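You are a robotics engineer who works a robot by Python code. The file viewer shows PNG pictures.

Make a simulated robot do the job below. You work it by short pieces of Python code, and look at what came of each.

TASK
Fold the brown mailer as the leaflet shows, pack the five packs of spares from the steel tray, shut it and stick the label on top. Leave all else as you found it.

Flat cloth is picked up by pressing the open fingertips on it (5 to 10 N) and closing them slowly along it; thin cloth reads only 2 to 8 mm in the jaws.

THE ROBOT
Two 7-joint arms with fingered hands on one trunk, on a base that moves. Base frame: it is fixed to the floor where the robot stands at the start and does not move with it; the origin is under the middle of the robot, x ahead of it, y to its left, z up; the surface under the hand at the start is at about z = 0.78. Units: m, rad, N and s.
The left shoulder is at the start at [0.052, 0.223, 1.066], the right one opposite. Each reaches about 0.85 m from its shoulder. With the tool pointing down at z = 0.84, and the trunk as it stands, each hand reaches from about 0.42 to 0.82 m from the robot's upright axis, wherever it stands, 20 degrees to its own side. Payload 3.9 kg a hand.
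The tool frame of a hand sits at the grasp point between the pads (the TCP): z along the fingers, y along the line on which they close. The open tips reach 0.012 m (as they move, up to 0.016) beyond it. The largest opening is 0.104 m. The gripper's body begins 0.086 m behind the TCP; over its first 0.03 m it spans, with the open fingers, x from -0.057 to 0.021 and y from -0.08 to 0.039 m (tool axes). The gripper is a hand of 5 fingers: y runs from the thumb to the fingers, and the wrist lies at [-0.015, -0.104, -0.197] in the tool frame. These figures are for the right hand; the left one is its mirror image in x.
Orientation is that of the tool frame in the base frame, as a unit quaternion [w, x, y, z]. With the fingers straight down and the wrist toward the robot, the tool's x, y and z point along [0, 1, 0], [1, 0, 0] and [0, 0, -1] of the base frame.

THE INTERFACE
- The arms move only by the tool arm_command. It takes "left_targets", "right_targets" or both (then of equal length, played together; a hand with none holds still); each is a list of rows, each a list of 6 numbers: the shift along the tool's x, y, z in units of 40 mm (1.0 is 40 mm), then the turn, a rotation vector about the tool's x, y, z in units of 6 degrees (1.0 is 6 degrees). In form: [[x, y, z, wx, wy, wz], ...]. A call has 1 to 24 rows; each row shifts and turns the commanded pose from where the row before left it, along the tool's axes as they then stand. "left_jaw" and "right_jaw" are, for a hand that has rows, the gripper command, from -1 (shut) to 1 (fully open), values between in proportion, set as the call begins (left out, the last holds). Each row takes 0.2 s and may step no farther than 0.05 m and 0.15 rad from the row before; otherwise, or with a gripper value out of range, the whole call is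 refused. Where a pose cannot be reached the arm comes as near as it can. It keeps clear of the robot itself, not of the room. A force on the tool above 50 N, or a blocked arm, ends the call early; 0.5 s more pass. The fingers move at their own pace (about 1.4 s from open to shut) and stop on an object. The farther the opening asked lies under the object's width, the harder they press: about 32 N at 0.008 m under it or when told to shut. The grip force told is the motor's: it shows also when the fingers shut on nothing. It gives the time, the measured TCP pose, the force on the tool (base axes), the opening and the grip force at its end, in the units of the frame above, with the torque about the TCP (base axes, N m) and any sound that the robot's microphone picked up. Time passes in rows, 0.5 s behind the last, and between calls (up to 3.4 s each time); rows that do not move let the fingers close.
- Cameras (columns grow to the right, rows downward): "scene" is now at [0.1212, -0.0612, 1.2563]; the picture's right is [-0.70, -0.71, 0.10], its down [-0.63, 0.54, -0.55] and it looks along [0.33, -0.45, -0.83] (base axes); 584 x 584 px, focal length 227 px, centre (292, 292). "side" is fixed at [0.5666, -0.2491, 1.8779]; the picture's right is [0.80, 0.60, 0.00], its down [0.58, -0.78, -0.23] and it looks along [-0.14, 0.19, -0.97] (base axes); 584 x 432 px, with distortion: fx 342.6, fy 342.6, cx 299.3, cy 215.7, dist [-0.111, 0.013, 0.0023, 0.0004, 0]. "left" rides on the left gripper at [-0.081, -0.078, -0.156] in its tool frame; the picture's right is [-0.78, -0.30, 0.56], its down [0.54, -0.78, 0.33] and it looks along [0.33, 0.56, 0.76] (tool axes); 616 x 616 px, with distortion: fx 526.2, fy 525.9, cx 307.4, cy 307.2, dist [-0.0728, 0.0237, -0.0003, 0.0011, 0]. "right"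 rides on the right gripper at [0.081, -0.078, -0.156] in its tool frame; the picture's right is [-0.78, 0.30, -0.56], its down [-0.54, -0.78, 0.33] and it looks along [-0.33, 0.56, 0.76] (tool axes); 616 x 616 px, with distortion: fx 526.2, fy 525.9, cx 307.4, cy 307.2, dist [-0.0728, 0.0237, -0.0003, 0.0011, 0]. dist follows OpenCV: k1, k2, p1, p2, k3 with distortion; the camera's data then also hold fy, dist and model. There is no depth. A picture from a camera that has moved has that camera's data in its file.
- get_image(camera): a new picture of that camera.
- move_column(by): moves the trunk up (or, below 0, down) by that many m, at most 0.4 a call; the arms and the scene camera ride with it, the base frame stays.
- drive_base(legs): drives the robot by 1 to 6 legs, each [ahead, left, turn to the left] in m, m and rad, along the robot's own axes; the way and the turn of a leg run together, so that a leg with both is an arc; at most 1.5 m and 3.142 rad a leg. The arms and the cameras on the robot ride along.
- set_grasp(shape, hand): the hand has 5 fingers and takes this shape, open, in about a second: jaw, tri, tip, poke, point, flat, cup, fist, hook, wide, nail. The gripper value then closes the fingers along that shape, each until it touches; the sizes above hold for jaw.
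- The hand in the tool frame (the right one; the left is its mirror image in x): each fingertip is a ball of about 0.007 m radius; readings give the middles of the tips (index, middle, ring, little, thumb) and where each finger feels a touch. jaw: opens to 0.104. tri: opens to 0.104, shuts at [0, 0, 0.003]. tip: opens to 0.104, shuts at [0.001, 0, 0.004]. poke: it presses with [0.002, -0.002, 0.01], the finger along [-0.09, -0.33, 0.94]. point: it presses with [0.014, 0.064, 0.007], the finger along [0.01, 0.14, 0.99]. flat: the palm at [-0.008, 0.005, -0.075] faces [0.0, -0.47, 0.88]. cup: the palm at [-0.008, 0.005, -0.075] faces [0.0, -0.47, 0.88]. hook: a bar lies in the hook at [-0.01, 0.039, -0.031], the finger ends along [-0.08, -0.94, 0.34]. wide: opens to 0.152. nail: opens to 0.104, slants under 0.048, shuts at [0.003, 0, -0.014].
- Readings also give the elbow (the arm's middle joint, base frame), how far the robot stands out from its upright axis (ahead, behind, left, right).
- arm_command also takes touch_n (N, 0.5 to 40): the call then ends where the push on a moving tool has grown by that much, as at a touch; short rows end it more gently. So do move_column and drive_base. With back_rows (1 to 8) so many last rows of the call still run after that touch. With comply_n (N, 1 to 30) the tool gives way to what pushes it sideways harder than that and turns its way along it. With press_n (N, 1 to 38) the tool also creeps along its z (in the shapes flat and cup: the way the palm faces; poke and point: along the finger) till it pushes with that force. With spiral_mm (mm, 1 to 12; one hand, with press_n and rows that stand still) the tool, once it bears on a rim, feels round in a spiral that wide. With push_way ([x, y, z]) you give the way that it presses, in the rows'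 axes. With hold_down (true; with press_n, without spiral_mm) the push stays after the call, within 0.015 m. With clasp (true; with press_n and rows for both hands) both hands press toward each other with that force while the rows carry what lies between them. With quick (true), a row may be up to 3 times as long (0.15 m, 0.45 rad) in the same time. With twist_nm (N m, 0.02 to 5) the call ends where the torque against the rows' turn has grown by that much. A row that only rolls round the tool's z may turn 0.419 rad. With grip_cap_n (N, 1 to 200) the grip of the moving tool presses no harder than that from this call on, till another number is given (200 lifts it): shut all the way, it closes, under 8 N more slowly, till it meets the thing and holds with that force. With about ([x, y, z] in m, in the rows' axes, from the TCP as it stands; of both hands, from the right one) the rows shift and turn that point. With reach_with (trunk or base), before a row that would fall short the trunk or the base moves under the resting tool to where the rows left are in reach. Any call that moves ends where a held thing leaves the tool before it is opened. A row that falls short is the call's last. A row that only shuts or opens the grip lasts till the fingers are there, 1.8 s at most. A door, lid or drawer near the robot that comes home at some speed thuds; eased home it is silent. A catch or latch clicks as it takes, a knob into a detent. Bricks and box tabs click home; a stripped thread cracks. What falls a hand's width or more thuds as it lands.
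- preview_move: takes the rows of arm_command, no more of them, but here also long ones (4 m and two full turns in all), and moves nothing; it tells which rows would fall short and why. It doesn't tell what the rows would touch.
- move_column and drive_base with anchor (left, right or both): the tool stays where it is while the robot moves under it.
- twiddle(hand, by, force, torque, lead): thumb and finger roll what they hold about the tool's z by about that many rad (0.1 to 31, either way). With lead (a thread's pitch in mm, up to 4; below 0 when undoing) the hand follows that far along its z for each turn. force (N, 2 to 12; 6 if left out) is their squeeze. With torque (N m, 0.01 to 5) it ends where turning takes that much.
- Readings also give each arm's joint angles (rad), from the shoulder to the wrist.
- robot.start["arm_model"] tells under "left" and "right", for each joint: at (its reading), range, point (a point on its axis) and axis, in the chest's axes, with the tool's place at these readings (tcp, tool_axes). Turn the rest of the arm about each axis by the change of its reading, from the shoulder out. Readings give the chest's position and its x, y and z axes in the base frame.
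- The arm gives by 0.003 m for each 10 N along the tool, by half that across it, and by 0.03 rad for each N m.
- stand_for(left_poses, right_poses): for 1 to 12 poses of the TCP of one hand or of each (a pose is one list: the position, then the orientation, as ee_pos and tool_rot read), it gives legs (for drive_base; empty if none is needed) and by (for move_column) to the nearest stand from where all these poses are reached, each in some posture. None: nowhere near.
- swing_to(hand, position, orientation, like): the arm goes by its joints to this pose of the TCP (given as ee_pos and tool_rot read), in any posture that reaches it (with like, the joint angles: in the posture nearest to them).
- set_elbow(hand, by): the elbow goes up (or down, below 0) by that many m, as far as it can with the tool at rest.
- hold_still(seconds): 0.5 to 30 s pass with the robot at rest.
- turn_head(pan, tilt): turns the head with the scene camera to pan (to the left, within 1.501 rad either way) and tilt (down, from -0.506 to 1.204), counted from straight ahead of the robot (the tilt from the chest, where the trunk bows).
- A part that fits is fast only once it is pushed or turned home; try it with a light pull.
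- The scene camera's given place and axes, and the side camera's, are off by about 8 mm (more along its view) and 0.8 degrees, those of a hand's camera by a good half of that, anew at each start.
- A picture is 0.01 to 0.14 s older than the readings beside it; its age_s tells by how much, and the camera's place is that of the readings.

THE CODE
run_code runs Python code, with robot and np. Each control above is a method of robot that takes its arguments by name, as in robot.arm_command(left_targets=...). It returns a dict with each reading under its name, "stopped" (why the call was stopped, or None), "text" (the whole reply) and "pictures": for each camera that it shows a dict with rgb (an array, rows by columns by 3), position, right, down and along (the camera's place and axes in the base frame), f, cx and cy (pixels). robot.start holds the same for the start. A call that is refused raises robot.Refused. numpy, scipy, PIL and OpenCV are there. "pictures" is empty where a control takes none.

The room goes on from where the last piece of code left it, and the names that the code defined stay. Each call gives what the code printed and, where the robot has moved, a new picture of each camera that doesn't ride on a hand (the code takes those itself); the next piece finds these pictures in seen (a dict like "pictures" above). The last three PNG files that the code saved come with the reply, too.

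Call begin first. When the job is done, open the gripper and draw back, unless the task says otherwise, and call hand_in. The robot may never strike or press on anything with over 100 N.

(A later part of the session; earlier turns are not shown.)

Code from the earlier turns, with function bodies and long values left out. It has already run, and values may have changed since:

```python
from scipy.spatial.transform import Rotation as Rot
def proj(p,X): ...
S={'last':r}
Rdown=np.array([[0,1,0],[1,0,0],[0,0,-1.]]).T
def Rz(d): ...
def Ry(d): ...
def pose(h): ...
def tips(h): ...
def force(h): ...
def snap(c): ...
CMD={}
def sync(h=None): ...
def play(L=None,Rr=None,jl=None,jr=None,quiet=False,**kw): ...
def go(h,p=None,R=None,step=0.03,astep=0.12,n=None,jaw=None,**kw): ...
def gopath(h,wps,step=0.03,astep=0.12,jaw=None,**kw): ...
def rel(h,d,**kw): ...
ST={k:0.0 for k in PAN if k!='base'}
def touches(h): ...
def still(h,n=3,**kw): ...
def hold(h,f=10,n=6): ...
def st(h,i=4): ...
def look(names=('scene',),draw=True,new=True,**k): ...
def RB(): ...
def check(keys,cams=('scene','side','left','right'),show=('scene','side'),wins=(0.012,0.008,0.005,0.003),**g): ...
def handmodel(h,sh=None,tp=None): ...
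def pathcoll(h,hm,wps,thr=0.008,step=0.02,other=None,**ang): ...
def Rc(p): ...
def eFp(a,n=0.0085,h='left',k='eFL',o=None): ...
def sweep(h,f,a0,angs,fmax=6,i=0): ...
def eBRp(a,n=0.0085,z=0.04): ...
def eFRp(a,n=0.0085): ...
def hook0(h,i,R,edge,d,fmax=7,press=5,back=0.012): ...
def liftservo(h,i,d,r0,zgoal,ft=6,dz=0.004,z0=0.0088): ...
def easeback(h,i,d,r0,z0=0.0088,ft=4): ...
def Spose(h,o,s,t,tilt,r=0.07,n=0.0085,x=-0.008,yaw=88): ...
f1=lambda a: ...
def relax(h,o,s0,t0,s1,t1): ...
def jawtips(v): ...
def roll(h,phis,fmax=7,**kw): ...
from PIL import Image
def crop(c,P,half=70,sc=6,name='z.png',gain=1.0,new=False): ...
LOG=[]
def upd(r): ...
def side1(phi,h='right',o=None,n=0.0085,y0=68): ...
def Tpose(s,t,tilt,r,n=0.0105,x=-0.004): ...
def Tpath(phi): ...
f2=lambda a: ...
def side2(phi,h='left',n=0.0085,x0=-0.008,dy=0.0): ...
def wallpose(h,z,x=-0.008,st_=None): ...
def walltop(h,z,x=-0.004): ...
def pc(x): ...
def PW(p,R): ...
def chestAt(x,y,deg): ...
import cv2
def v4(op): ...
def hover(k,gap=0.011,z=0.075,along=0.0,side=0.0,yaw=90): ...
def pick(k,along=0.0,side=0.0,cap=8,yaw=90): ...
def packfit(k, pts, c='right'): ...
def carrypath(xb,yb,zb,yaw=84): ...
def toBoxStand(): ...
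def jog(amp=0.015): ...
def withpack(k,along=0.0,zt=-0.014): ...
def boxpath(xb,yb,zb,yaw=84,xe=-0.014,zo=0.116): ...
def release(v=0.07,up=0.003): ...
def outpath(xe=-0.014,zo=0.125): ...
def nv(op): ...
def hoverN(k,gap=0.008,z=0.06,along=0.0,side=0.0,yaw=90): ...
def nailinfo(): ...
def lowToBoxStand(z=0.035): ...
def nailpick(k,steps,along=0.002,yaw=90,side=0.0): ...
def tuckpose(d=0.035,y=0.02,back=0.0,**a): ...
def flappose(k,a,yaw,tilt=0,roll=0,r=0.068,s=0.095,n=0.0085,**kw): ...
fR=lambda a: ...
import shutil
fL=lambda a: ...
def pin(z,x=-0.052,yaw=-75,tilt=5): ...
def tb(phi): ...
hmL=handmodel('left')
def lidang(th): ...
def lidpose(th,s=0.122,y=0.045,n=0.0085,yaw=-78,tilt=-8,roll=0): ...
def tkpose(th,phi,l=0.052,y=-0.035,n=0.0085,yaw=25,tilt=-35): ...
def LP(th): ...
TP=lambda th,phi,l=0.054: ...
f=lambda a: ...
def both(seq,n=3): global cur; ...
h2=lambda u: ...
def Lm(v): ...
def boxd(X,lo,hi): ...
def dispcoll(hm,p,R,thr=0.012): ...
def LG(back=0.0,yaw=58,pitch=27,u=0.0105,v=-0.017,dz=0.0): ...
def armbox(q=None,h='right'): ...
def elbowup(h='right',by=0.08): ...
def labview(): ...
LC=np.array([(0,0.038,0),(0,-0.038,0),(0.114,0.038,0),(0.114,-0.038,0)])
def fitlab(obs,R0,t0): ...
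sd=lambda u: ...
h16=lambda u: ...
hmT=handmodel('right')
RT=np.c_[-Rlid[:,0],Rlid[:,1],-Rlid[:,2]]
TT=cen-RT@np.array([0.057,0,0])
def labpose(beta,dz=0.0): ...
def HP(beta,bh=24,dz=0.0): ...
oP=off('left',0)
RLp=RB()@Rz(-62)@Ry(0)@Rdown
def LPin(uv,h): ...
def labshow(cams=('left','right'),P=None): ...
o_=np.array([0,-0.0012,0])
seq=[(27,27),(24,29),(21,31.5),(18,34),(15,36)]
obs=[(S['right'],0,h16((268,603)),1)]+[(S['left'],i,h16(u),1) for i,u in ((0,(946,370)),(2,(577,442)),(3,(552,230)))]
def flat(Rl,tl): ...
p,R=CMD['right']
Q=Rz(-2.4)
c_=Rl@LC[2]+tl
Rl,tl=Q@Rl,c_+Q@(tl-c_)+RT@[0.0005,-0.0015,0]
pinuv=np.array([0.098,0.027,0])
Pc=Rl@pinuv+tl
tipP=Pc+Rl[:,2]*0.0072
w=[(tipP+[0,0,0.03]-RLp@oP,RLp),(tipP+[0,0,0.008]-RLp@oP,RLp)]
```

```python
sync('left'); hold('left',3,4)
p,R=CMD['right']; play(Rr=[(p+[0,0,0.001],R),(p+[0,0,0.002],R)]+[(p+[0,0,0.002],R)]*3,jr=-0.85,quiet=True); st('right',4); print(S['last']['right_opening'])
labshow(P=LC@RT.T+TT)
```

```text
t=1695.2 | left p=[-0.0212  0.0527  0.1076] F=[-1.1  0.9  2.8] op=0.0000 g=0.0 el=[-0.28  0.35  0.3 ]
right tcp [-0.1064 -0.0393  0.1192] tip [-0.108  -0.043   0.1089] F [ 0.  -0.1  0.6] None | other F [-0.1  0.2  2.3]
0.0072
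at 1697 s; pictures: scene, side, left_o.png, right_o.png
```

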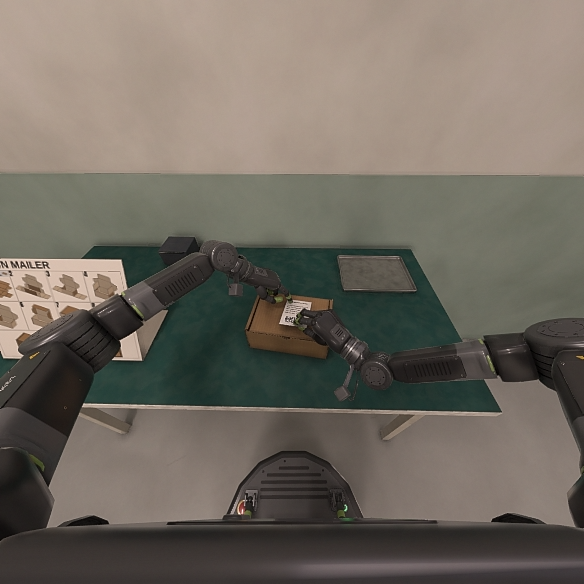

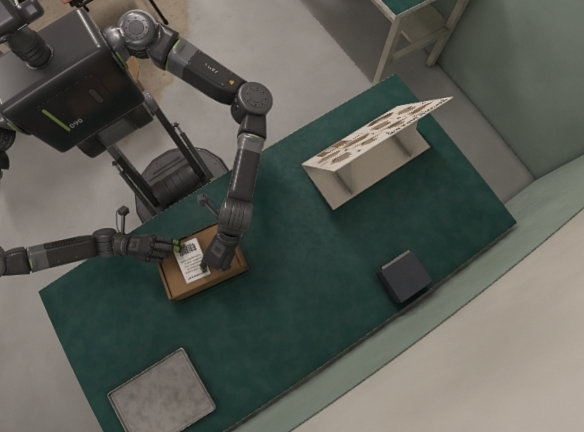

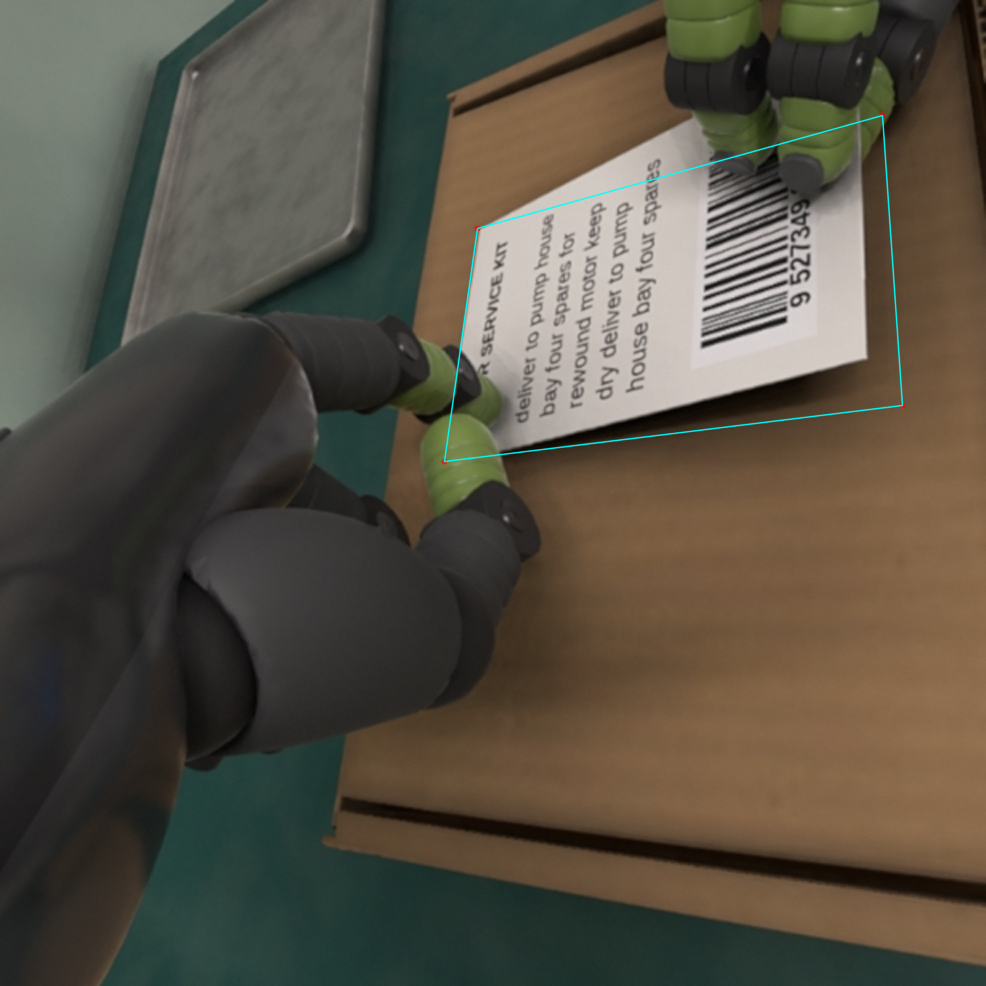

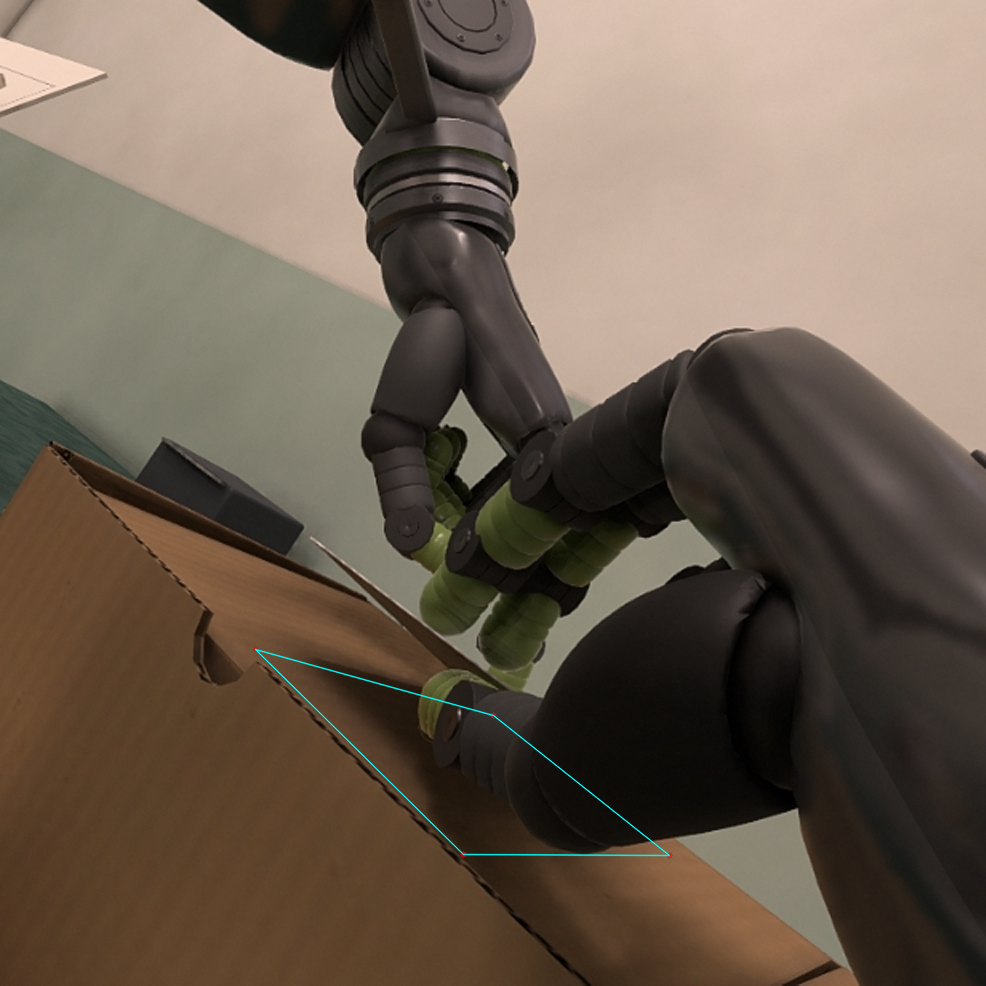

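```python
p,R=CMD['right']; d=RB()@np.array([-1,-0.2,0]); d/=np.linalg.norm(d)
hm_=handmodel('right'); print(pathcoll('right',hm_,[(p+d*0.045+[0,0,0.001],R)],thr=0.006))
go('right',p+d*0.02,R,step=0.002,quiet=True); st('right',4)
labshow(('left',),P=LC@RT.T+TT); shutil.copy('left_o.png','a.png')
go('right',p+d*0.045+[0,0,0.002],R,step=0.003,quiet=True); st('right',4); print(LOG[-1])
labshow(P=LC@RT.T+TT)
```

```text
{('F', 'thumb'): 0.6, ('F', 'thumb_tip'): 3.2}
right tcp [-0.1254 -0.04    0.1212] tip [-0.127  -0.0436  0.1109] F [ 0.8 -0.7 -0.6] None | other F [-0.6  0.1  1.7]
right tcp [-0.1514 -0.0403  0.1211] tip [-0.1536 -0.0433  0.1091] F [ 0.8 -0.1  0.2] None | other F [-0.2 -0.6  2.6]
(1042.0, 'heard: thud')
at 1702 s; pictures: scene, side, a.png, left_o.png, right_o.png
```

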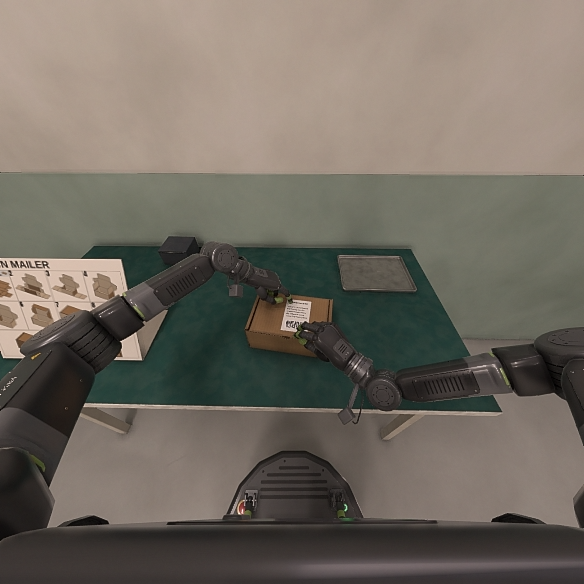

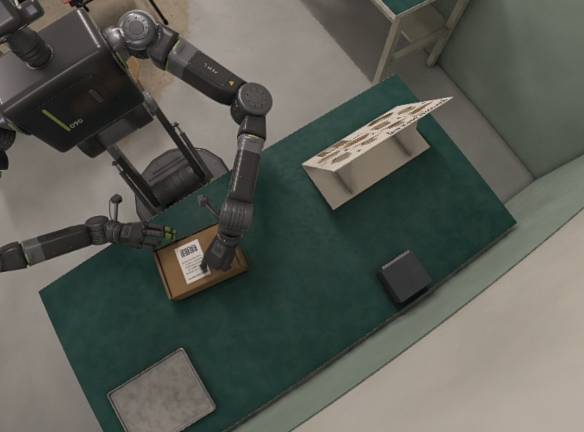

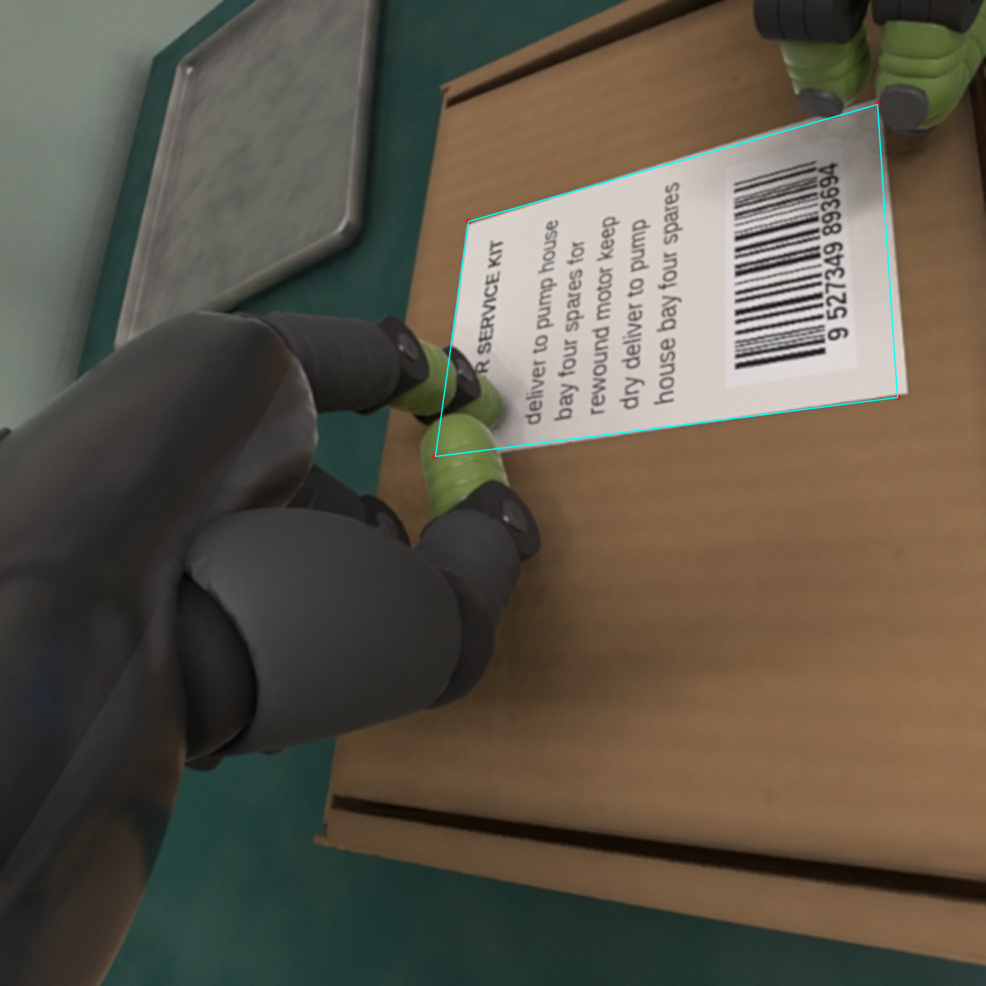

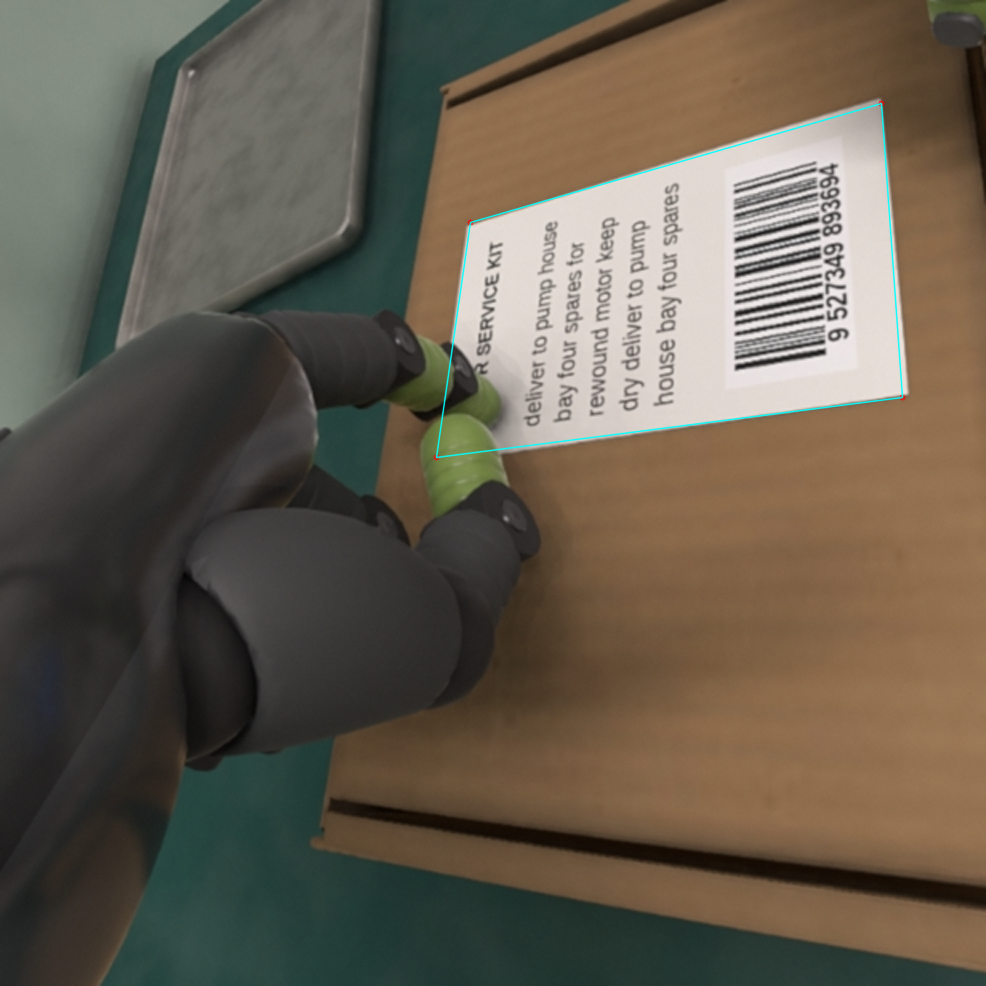

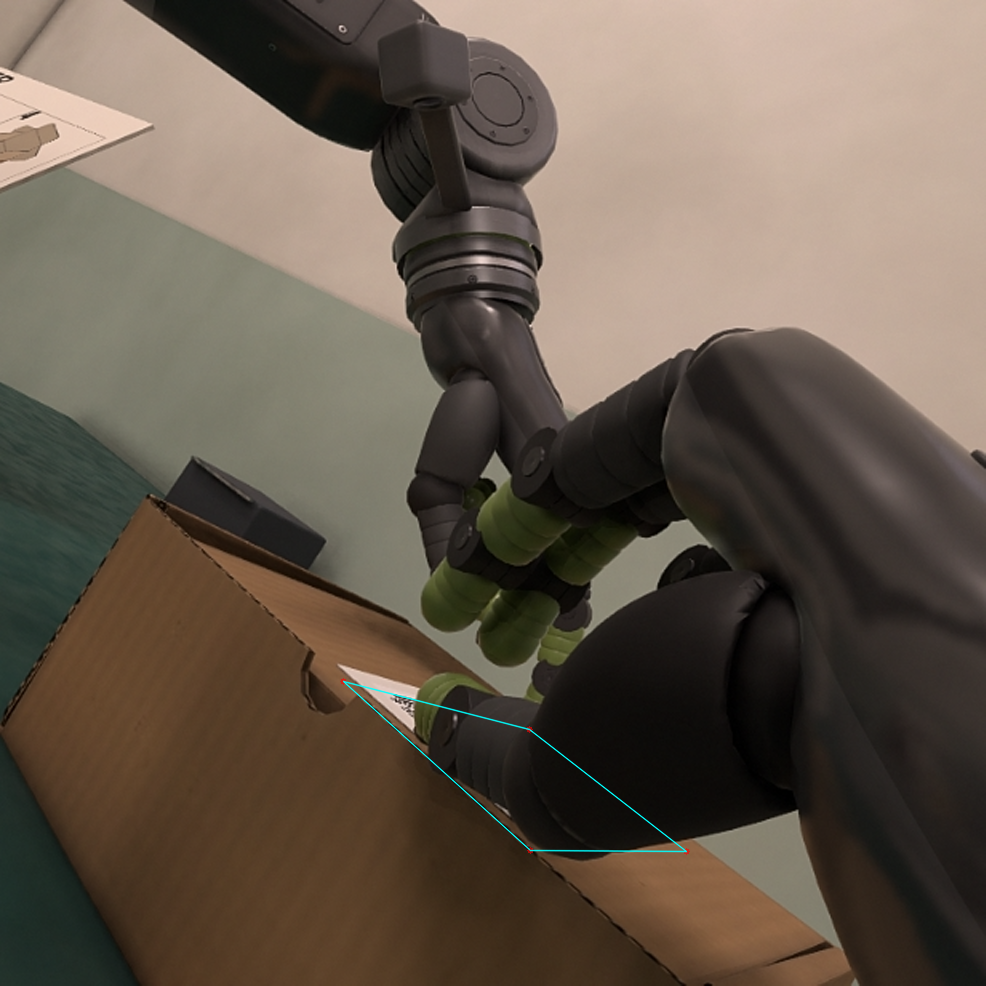

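```python
p,R=CMD['right']; gopath('right',[(p+[-0.015,-0.02,0.04],R),((-0.16,-0.20,0.2),Rz(50)@Ry(-35)@Rdown)],step=0.015,quiet=True); print(S['bad'],S['last']['right_joint angles'])
def pressat(uv,f=8,n=10):
    sync('left'); p,R=CMD['left']; go('left',p+[0,0,0.012],R,step=0.006,quiet=True); sync('left')
    go('left',*LPin(uv,0.008),step=0.012,quiet=True); sync('left')
    go('left',*LPin(uv,-0.004),step=0.002,touch_n=2.5,quiet=True)
    still('left',n,press_n=f,quiet=True)
    print(uv,((tips('left')[0]-TT)@RT).round(4),force('left').round(1),LOG[-1])
sync('left'); still('left',8,press_n=8,quiet=True); print(((tips('left')[0]-TT)@RT).round(4),force('left').round(1))
for uv in ((0.098,-0.024),(0.057,0.0)): pressat(uv)
labshow(P=LC@RT.T+TT)
```

```text
False [1.681, 1.408, -2.138, 2.267, 2.012, 0.077, -0.735]
[0.1006 0.0275 0.0054] [0.4 2.3 7.3]
t=1711.8 STOP:stopped in row 7 (left hand): the force on the tool changed by as much as was asked; the c | left p=[-0.0267 -0.001   0.1015] F=[0.5 0.4 1.5] op=0.0001 g=0.0 el=[-0.27  0.31  0.29]
(0.098, -0.024) [ 0.1001 -0.0249  0.0073] [-0.7  2.4  7.8] (1042.0, 'heard: thud')
t=1718.6 STOP:stopped in row 7 (left hand): the force on the tool changed by as much as was asked; the c | left p=[-0.0631  0.0271  0.0983] F=[-0.2  0.5  1.1] op=0.0958 g=0.1 el=[-0.29  0.35  0.28]
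(0.057, 0.0) [ 0.0595 -0.0033  0.0048] [-1.1  1.9  8.5] (1042.0, 'heard: thud')
at 1721 s; pictures: scene, side, left_o.png, right_o.png
```

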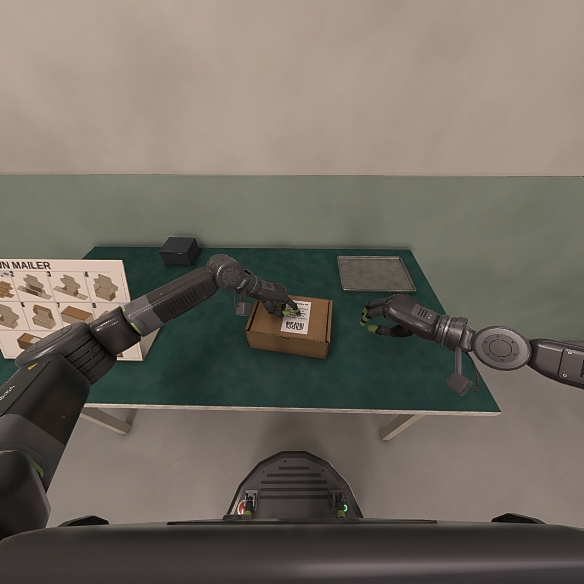

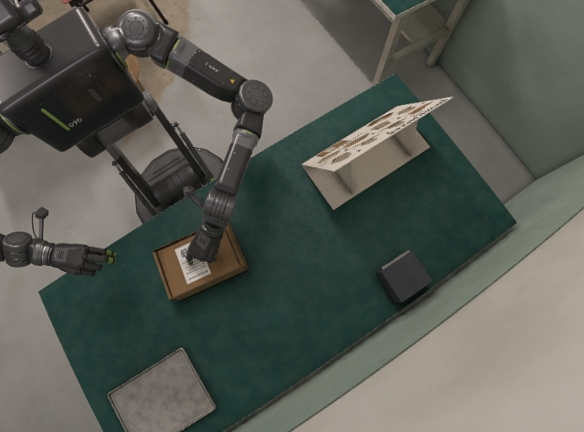

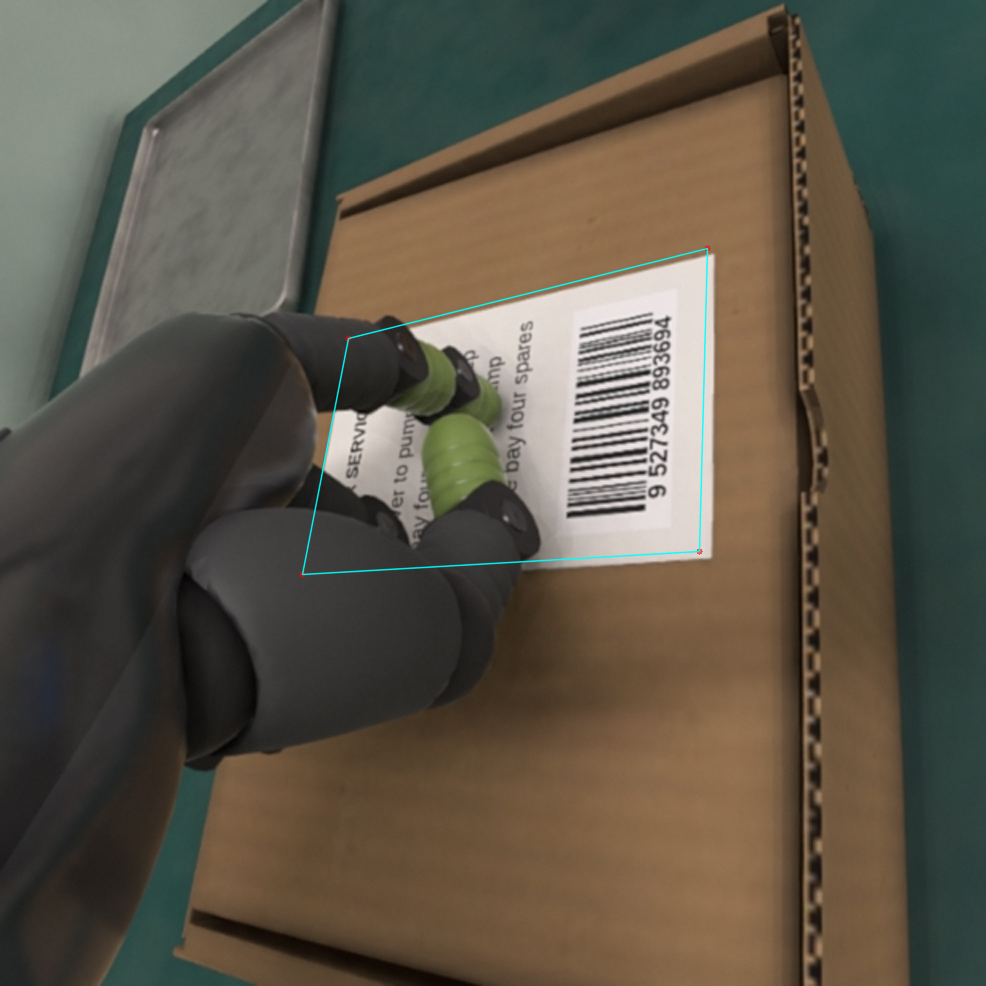

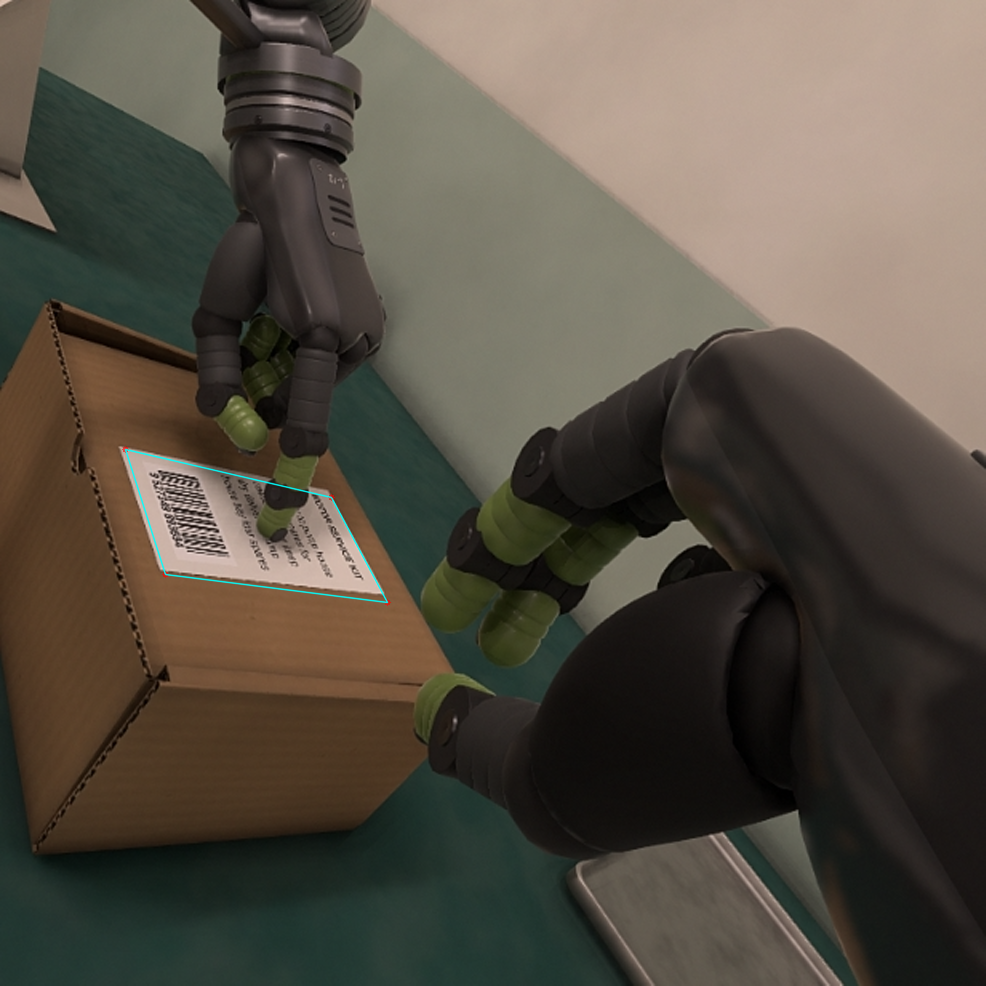

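```python
for uv in ((0.016,0.024),(0.016,-0.024)): pressat(uv,f=6.5,n=9)
sync('left'); p,R=CMD['left']; gopath('left',[(p+[0,0,0.02],R),((-0.07,0.13,0.17),Rz(-65)@Ry(-5)@Rdown)],step=0.01,quiet=True)
upd(robot.hold_still(seconds=2)); sync()
check(['x','y','yaw','lid','B','F'],cams=('left','right','side'),show=())
print('theta',180-ST['B']-ST['lid'])
labshow(P=LC@RT.T+TT)
```

```text
t=1725.3 STOP:stopped in row 6 (left hand): the force on the tool changed by as much as was asked; the c | left p=[-0.1009  0.0575  0.0972] F=[ 0.1 -0.1  0.4] op=0.0001 g=0.0 el=[-0.32  0.39  0.28]
(0.016, 0.024) [0.0186 0.021  0.0041] [-2.2  1.6  5.4] (1042.0, 'heard: thud')
(0.016, -0.024) [ 0.0188 -0.0246  0.0048] [-1.   2.4  5.8] (1042.0, 'heard: thud')
{'x': -0.0565, 'y': -0.0154, 'yaw': -8.7, 'lid': 92.1, 'B': 91.5, 'F': 88.7} {'lid': 138, 'B': 58, 'F': 90} [[-0.5, 0.7, 0.9], [-0.1, 0.1, 1.0], [0.6, -0.8, -0.1]]
theta -3.6336207283821835
at 1739 s; pictures: scene, side, left_o.png, right_o.png
```

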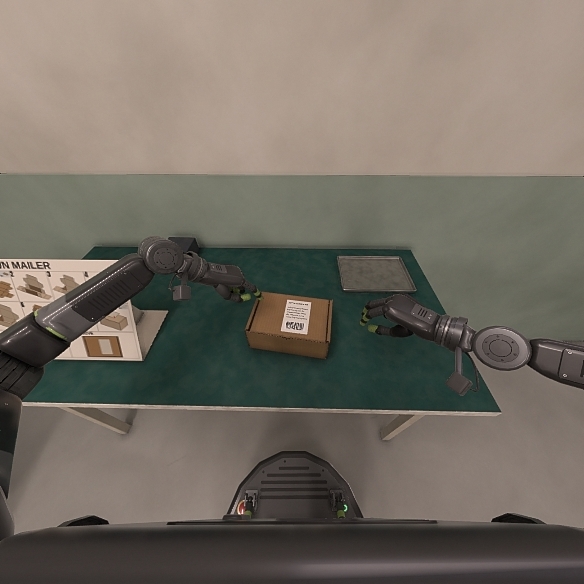

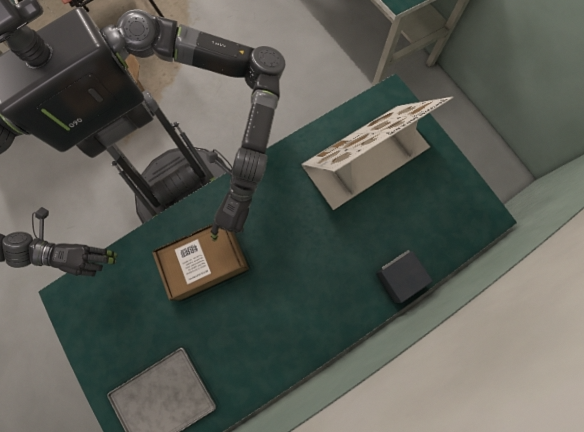

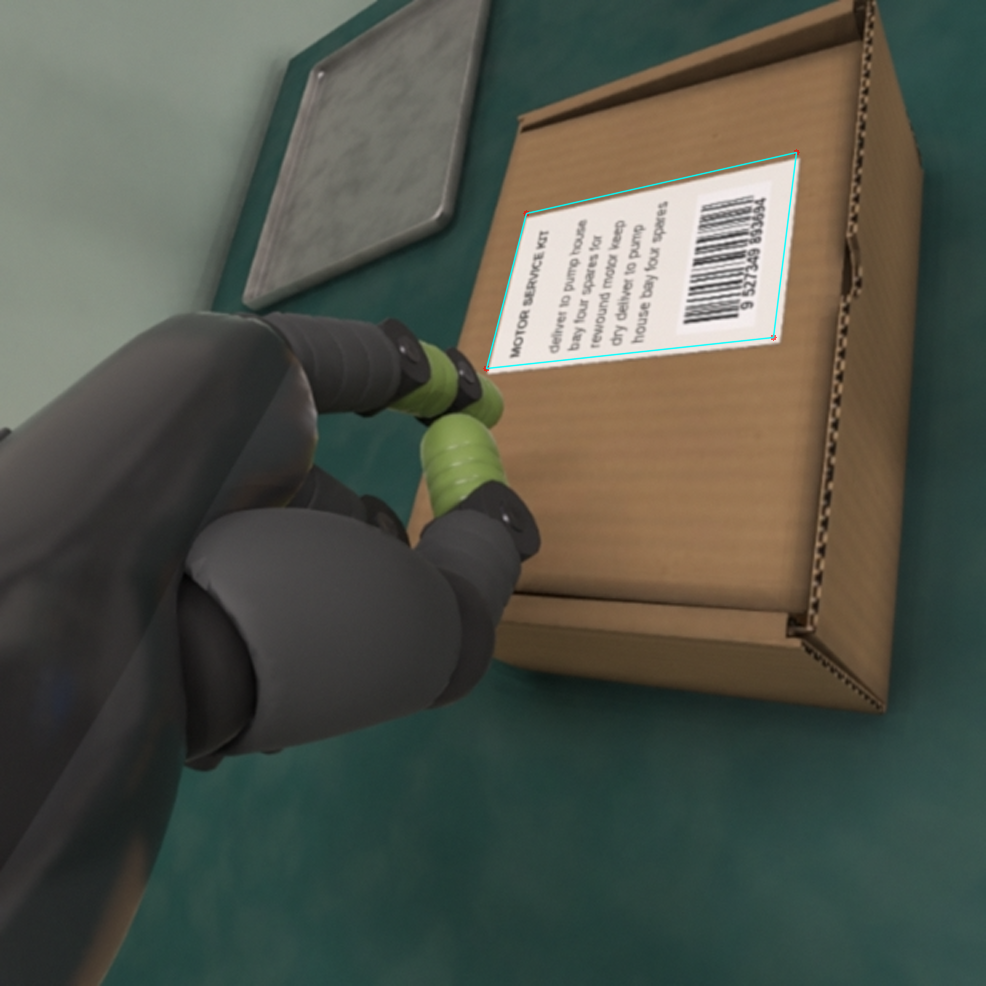

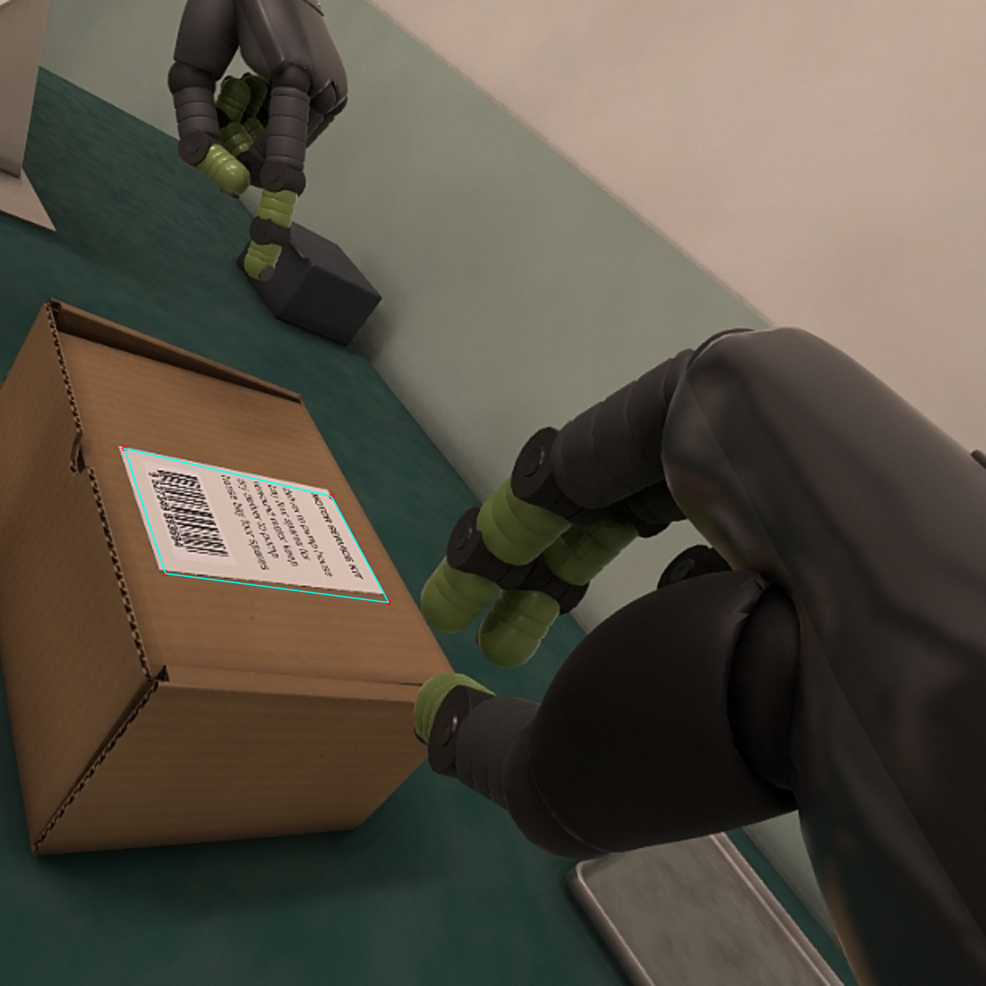

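```python
A=snap('right')
sync('left'); go('left',*LPin((0.057,0.012),0.012),step=0.015,quiet=True); sync('left')
go('left',*LPin((0.057,0.012),-0.005),step=0.002,touch_n=2,quiet=True); still('left',5,press_n=2.5,quiet=True)
t0=tips('left')[0]; sync('left'); p,R=CMD['left']
play(L=[(p-RT[:,1]*0.0012*i,R) for i in range(1,11)],press_n=2.5,quiet=True); print('tip moved',((tips('left')[0]-t0)@RT).round(4),force('left').round(1),touches('left'))
sync('left'); p,R=CMD['left']; gopath('left',[(p+[0,0,0.02],R),((-0.07,0.13,0.17),Rz(-65)@Ry(-5)@Rdown)],step=0.01,quiet=True)
Bq=snap('right')
def lq(s_):
    g=s_['rgb'].astype(float); m=(g[...,2]>125)&(g[...,0]>150); uv=np.array(proj(s_,(LC@RT.T+TT)[[0,1,3,2]])); box=np.zeros(m.shape,np.uint8); cv2.fillPoly(box,[uv.astype(np.int32)],1); box=cv2.dilate(box,np.ones((25,25),np.uint8))
    m=(m&(box>0)).astype(np.uint8); c=max(cv2.findContours(m,cv2.RETR_EXTERNAL,cv2.CHAIN_APPROX_NONE)[0],key=cv2.contourArea); M=cv2.moments(c); return round(M['m10']/M['m00'],2),round(M['m01']/M['m00'],2),M['m00']
print(lq(A),lq(Bq))
d=np.abs(A['rgb'].astype(int)-Bq['rgb'].astype(int)).astype('uint8'); Image.fromarray(np.hstack([Bq['rgb'][150:560,0:320],np.clip(d.astype(int)*3,0,255).astype('uint8')[150:560,0:320]])).resize((1280,820)).save('z.png')
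```

```text
t=1743.3 STOP:stopped in row 9 (left hand): the force on the tool changed by as much as was asked; the c | left p=[-0.064   0.0416  0.0985] F=[-0.1  1.2  0.6] op=0.0000 g=0.1 el=[-0.3   0.36  0.28]
tip moved [-0.0011 -0.0117  0.0006] [-0.2  1.4  2.5] left_touch: [[-0.012, 0.0647, 0.005], -, -, -, -]
(152.19, 327.98, 8790.5) (152.36, 328.02, 8810.0)
at 1751 s; pictures: scene, side, z.png
```

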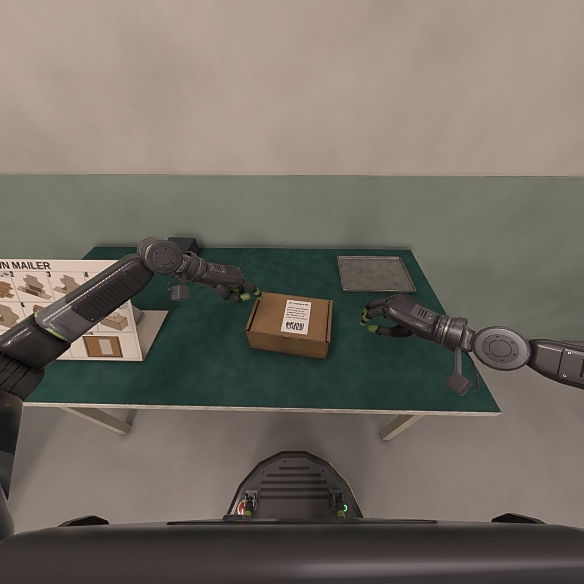

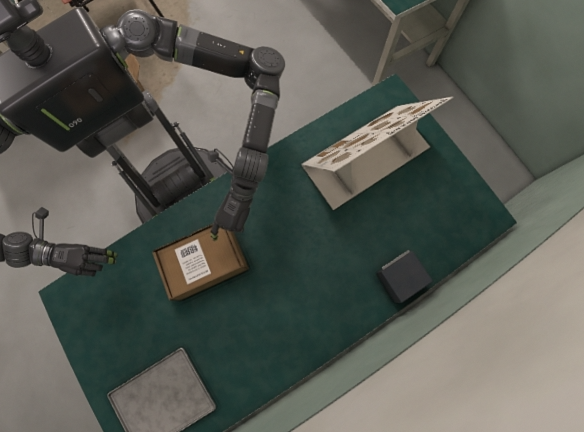

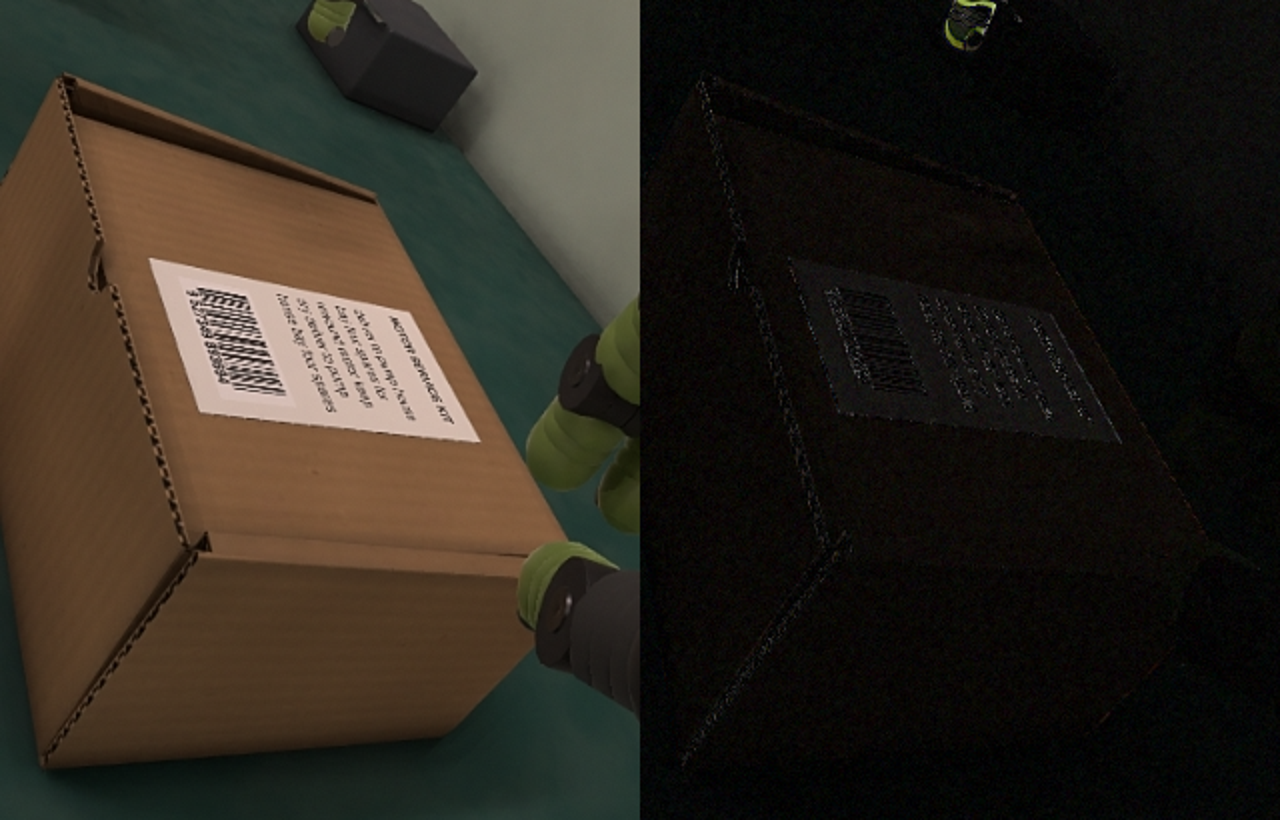

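```python
for v in (0.024,0.0,-0.024):
    sync('left'); go('left',*LPin((0.012,v+0.002),0.012),step=0.015,quiet=True); sync('left')
    go('left',*LPin((0.012,v+0.002),-0.006),step=0.003,touch_n=2,quiet=True); still('left',4,press_n=5,quiet=True)
    sync('left'); p,R=CMD['left']
    play(L=[(p+RT[:,0]*0.0044*i,R) for i in range(1,21)],press_n=5,quiet=True); print(v,((tips('left')[0]-TT)@RT).round(4),force('left').round(1))
    sync('left'); rel('left',(0,0,0.015),step=0.006,quiet=True)
    if S['bad']: break
pressat((0.06,0.002),f=10,n=12)
sync('left'); p,R=CMD['left']; gopath('left',[(p+[0,0,0.02],R),((-0.07,0.13,0.17),Rz(-65)@Ry(-5)@Rdown)],step=0.01,quiet=True); sync()
check(['x','y','yaw','lid','B','F','sL','sR'],cams=('left','right','side'),show=())
print('theta',180-ST['B']-ST['lid'],LOG[-1]); print(lq(S['right']))
look(('left','right'),draw=False,new=False)
```

```text
t=1754.6 STOP:stopped in row 7 (left hand): the force on the tool changed by as much as was asked; the c | left p=[-0.104   0.0629  0.0953] F=[ 0.1 -0.5  1. ] op=0.0000 g=0.0 el=[-0.33  0.39  0.28]
0.024 [0.0988 0.0273 0.0054] [-3.8  0.7  6.9]
t=1764.9 STOP:stopped in row 6 (left hand): the force on the tool changed by as much as was asked; the c | left p=[-0.1086  0.0383  0.0952] F=[-0.3 -0.2  0.8] op=0.0000 g=0.0 el=[-0.32  0.38  0.27]
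0.0 [0.1017 0.0001 0.0054] [-2.2  1.9  5.8]
t=1775.2 STOP:stopped in row 6 (left hand): the force on the tool changed by as much as was asked; the c | left p=[-0.1127  0.0148  0.0962] F=[-0.2  0.2  1.4] op=0.0960 g=0.0 el=[-0.31  0.36  0.26]
-0.024 [ 0.0997 -0.0206  0.0065] [-2.6  1.7  5.6]
t=1786.3 STOP:stopped in row 6 (left hand): the force on the tool changed by as much as was asked; the c | left p=[-0.0603  0.0306  0.0997] F=[-0.4  0.4  0.5] op=0.0000 g=0.1 el=[-0.3   0.35  0.27]
(0.06, 0.002) [0.0632 0.0016 0.0061] [-1.4  2.8  9.1] (1042.0, 'heard: thud')
{'x': -0.0558, 'y': -0.0153, 'yaw': -8.7, 'lid': 92.0, 'B': 91.7, 'F': 88.6, 'sL': 93.8, 'sR': 89.6} {'lid': 130, 'B': 63, 'F': 92, 'sL': 48, 'sR': 75} [[-0.1, 0.1, 1.3], [-0.4, -0.0, 1.1], [0.5, -0.1, -0.2]]
theta -3.6463780194557955 (1042.0, 'heard: thud')
(152.69, 328.16, 8783.0)
at 1792 s; pictures: scene, side, left_o.png, right_o.png
```

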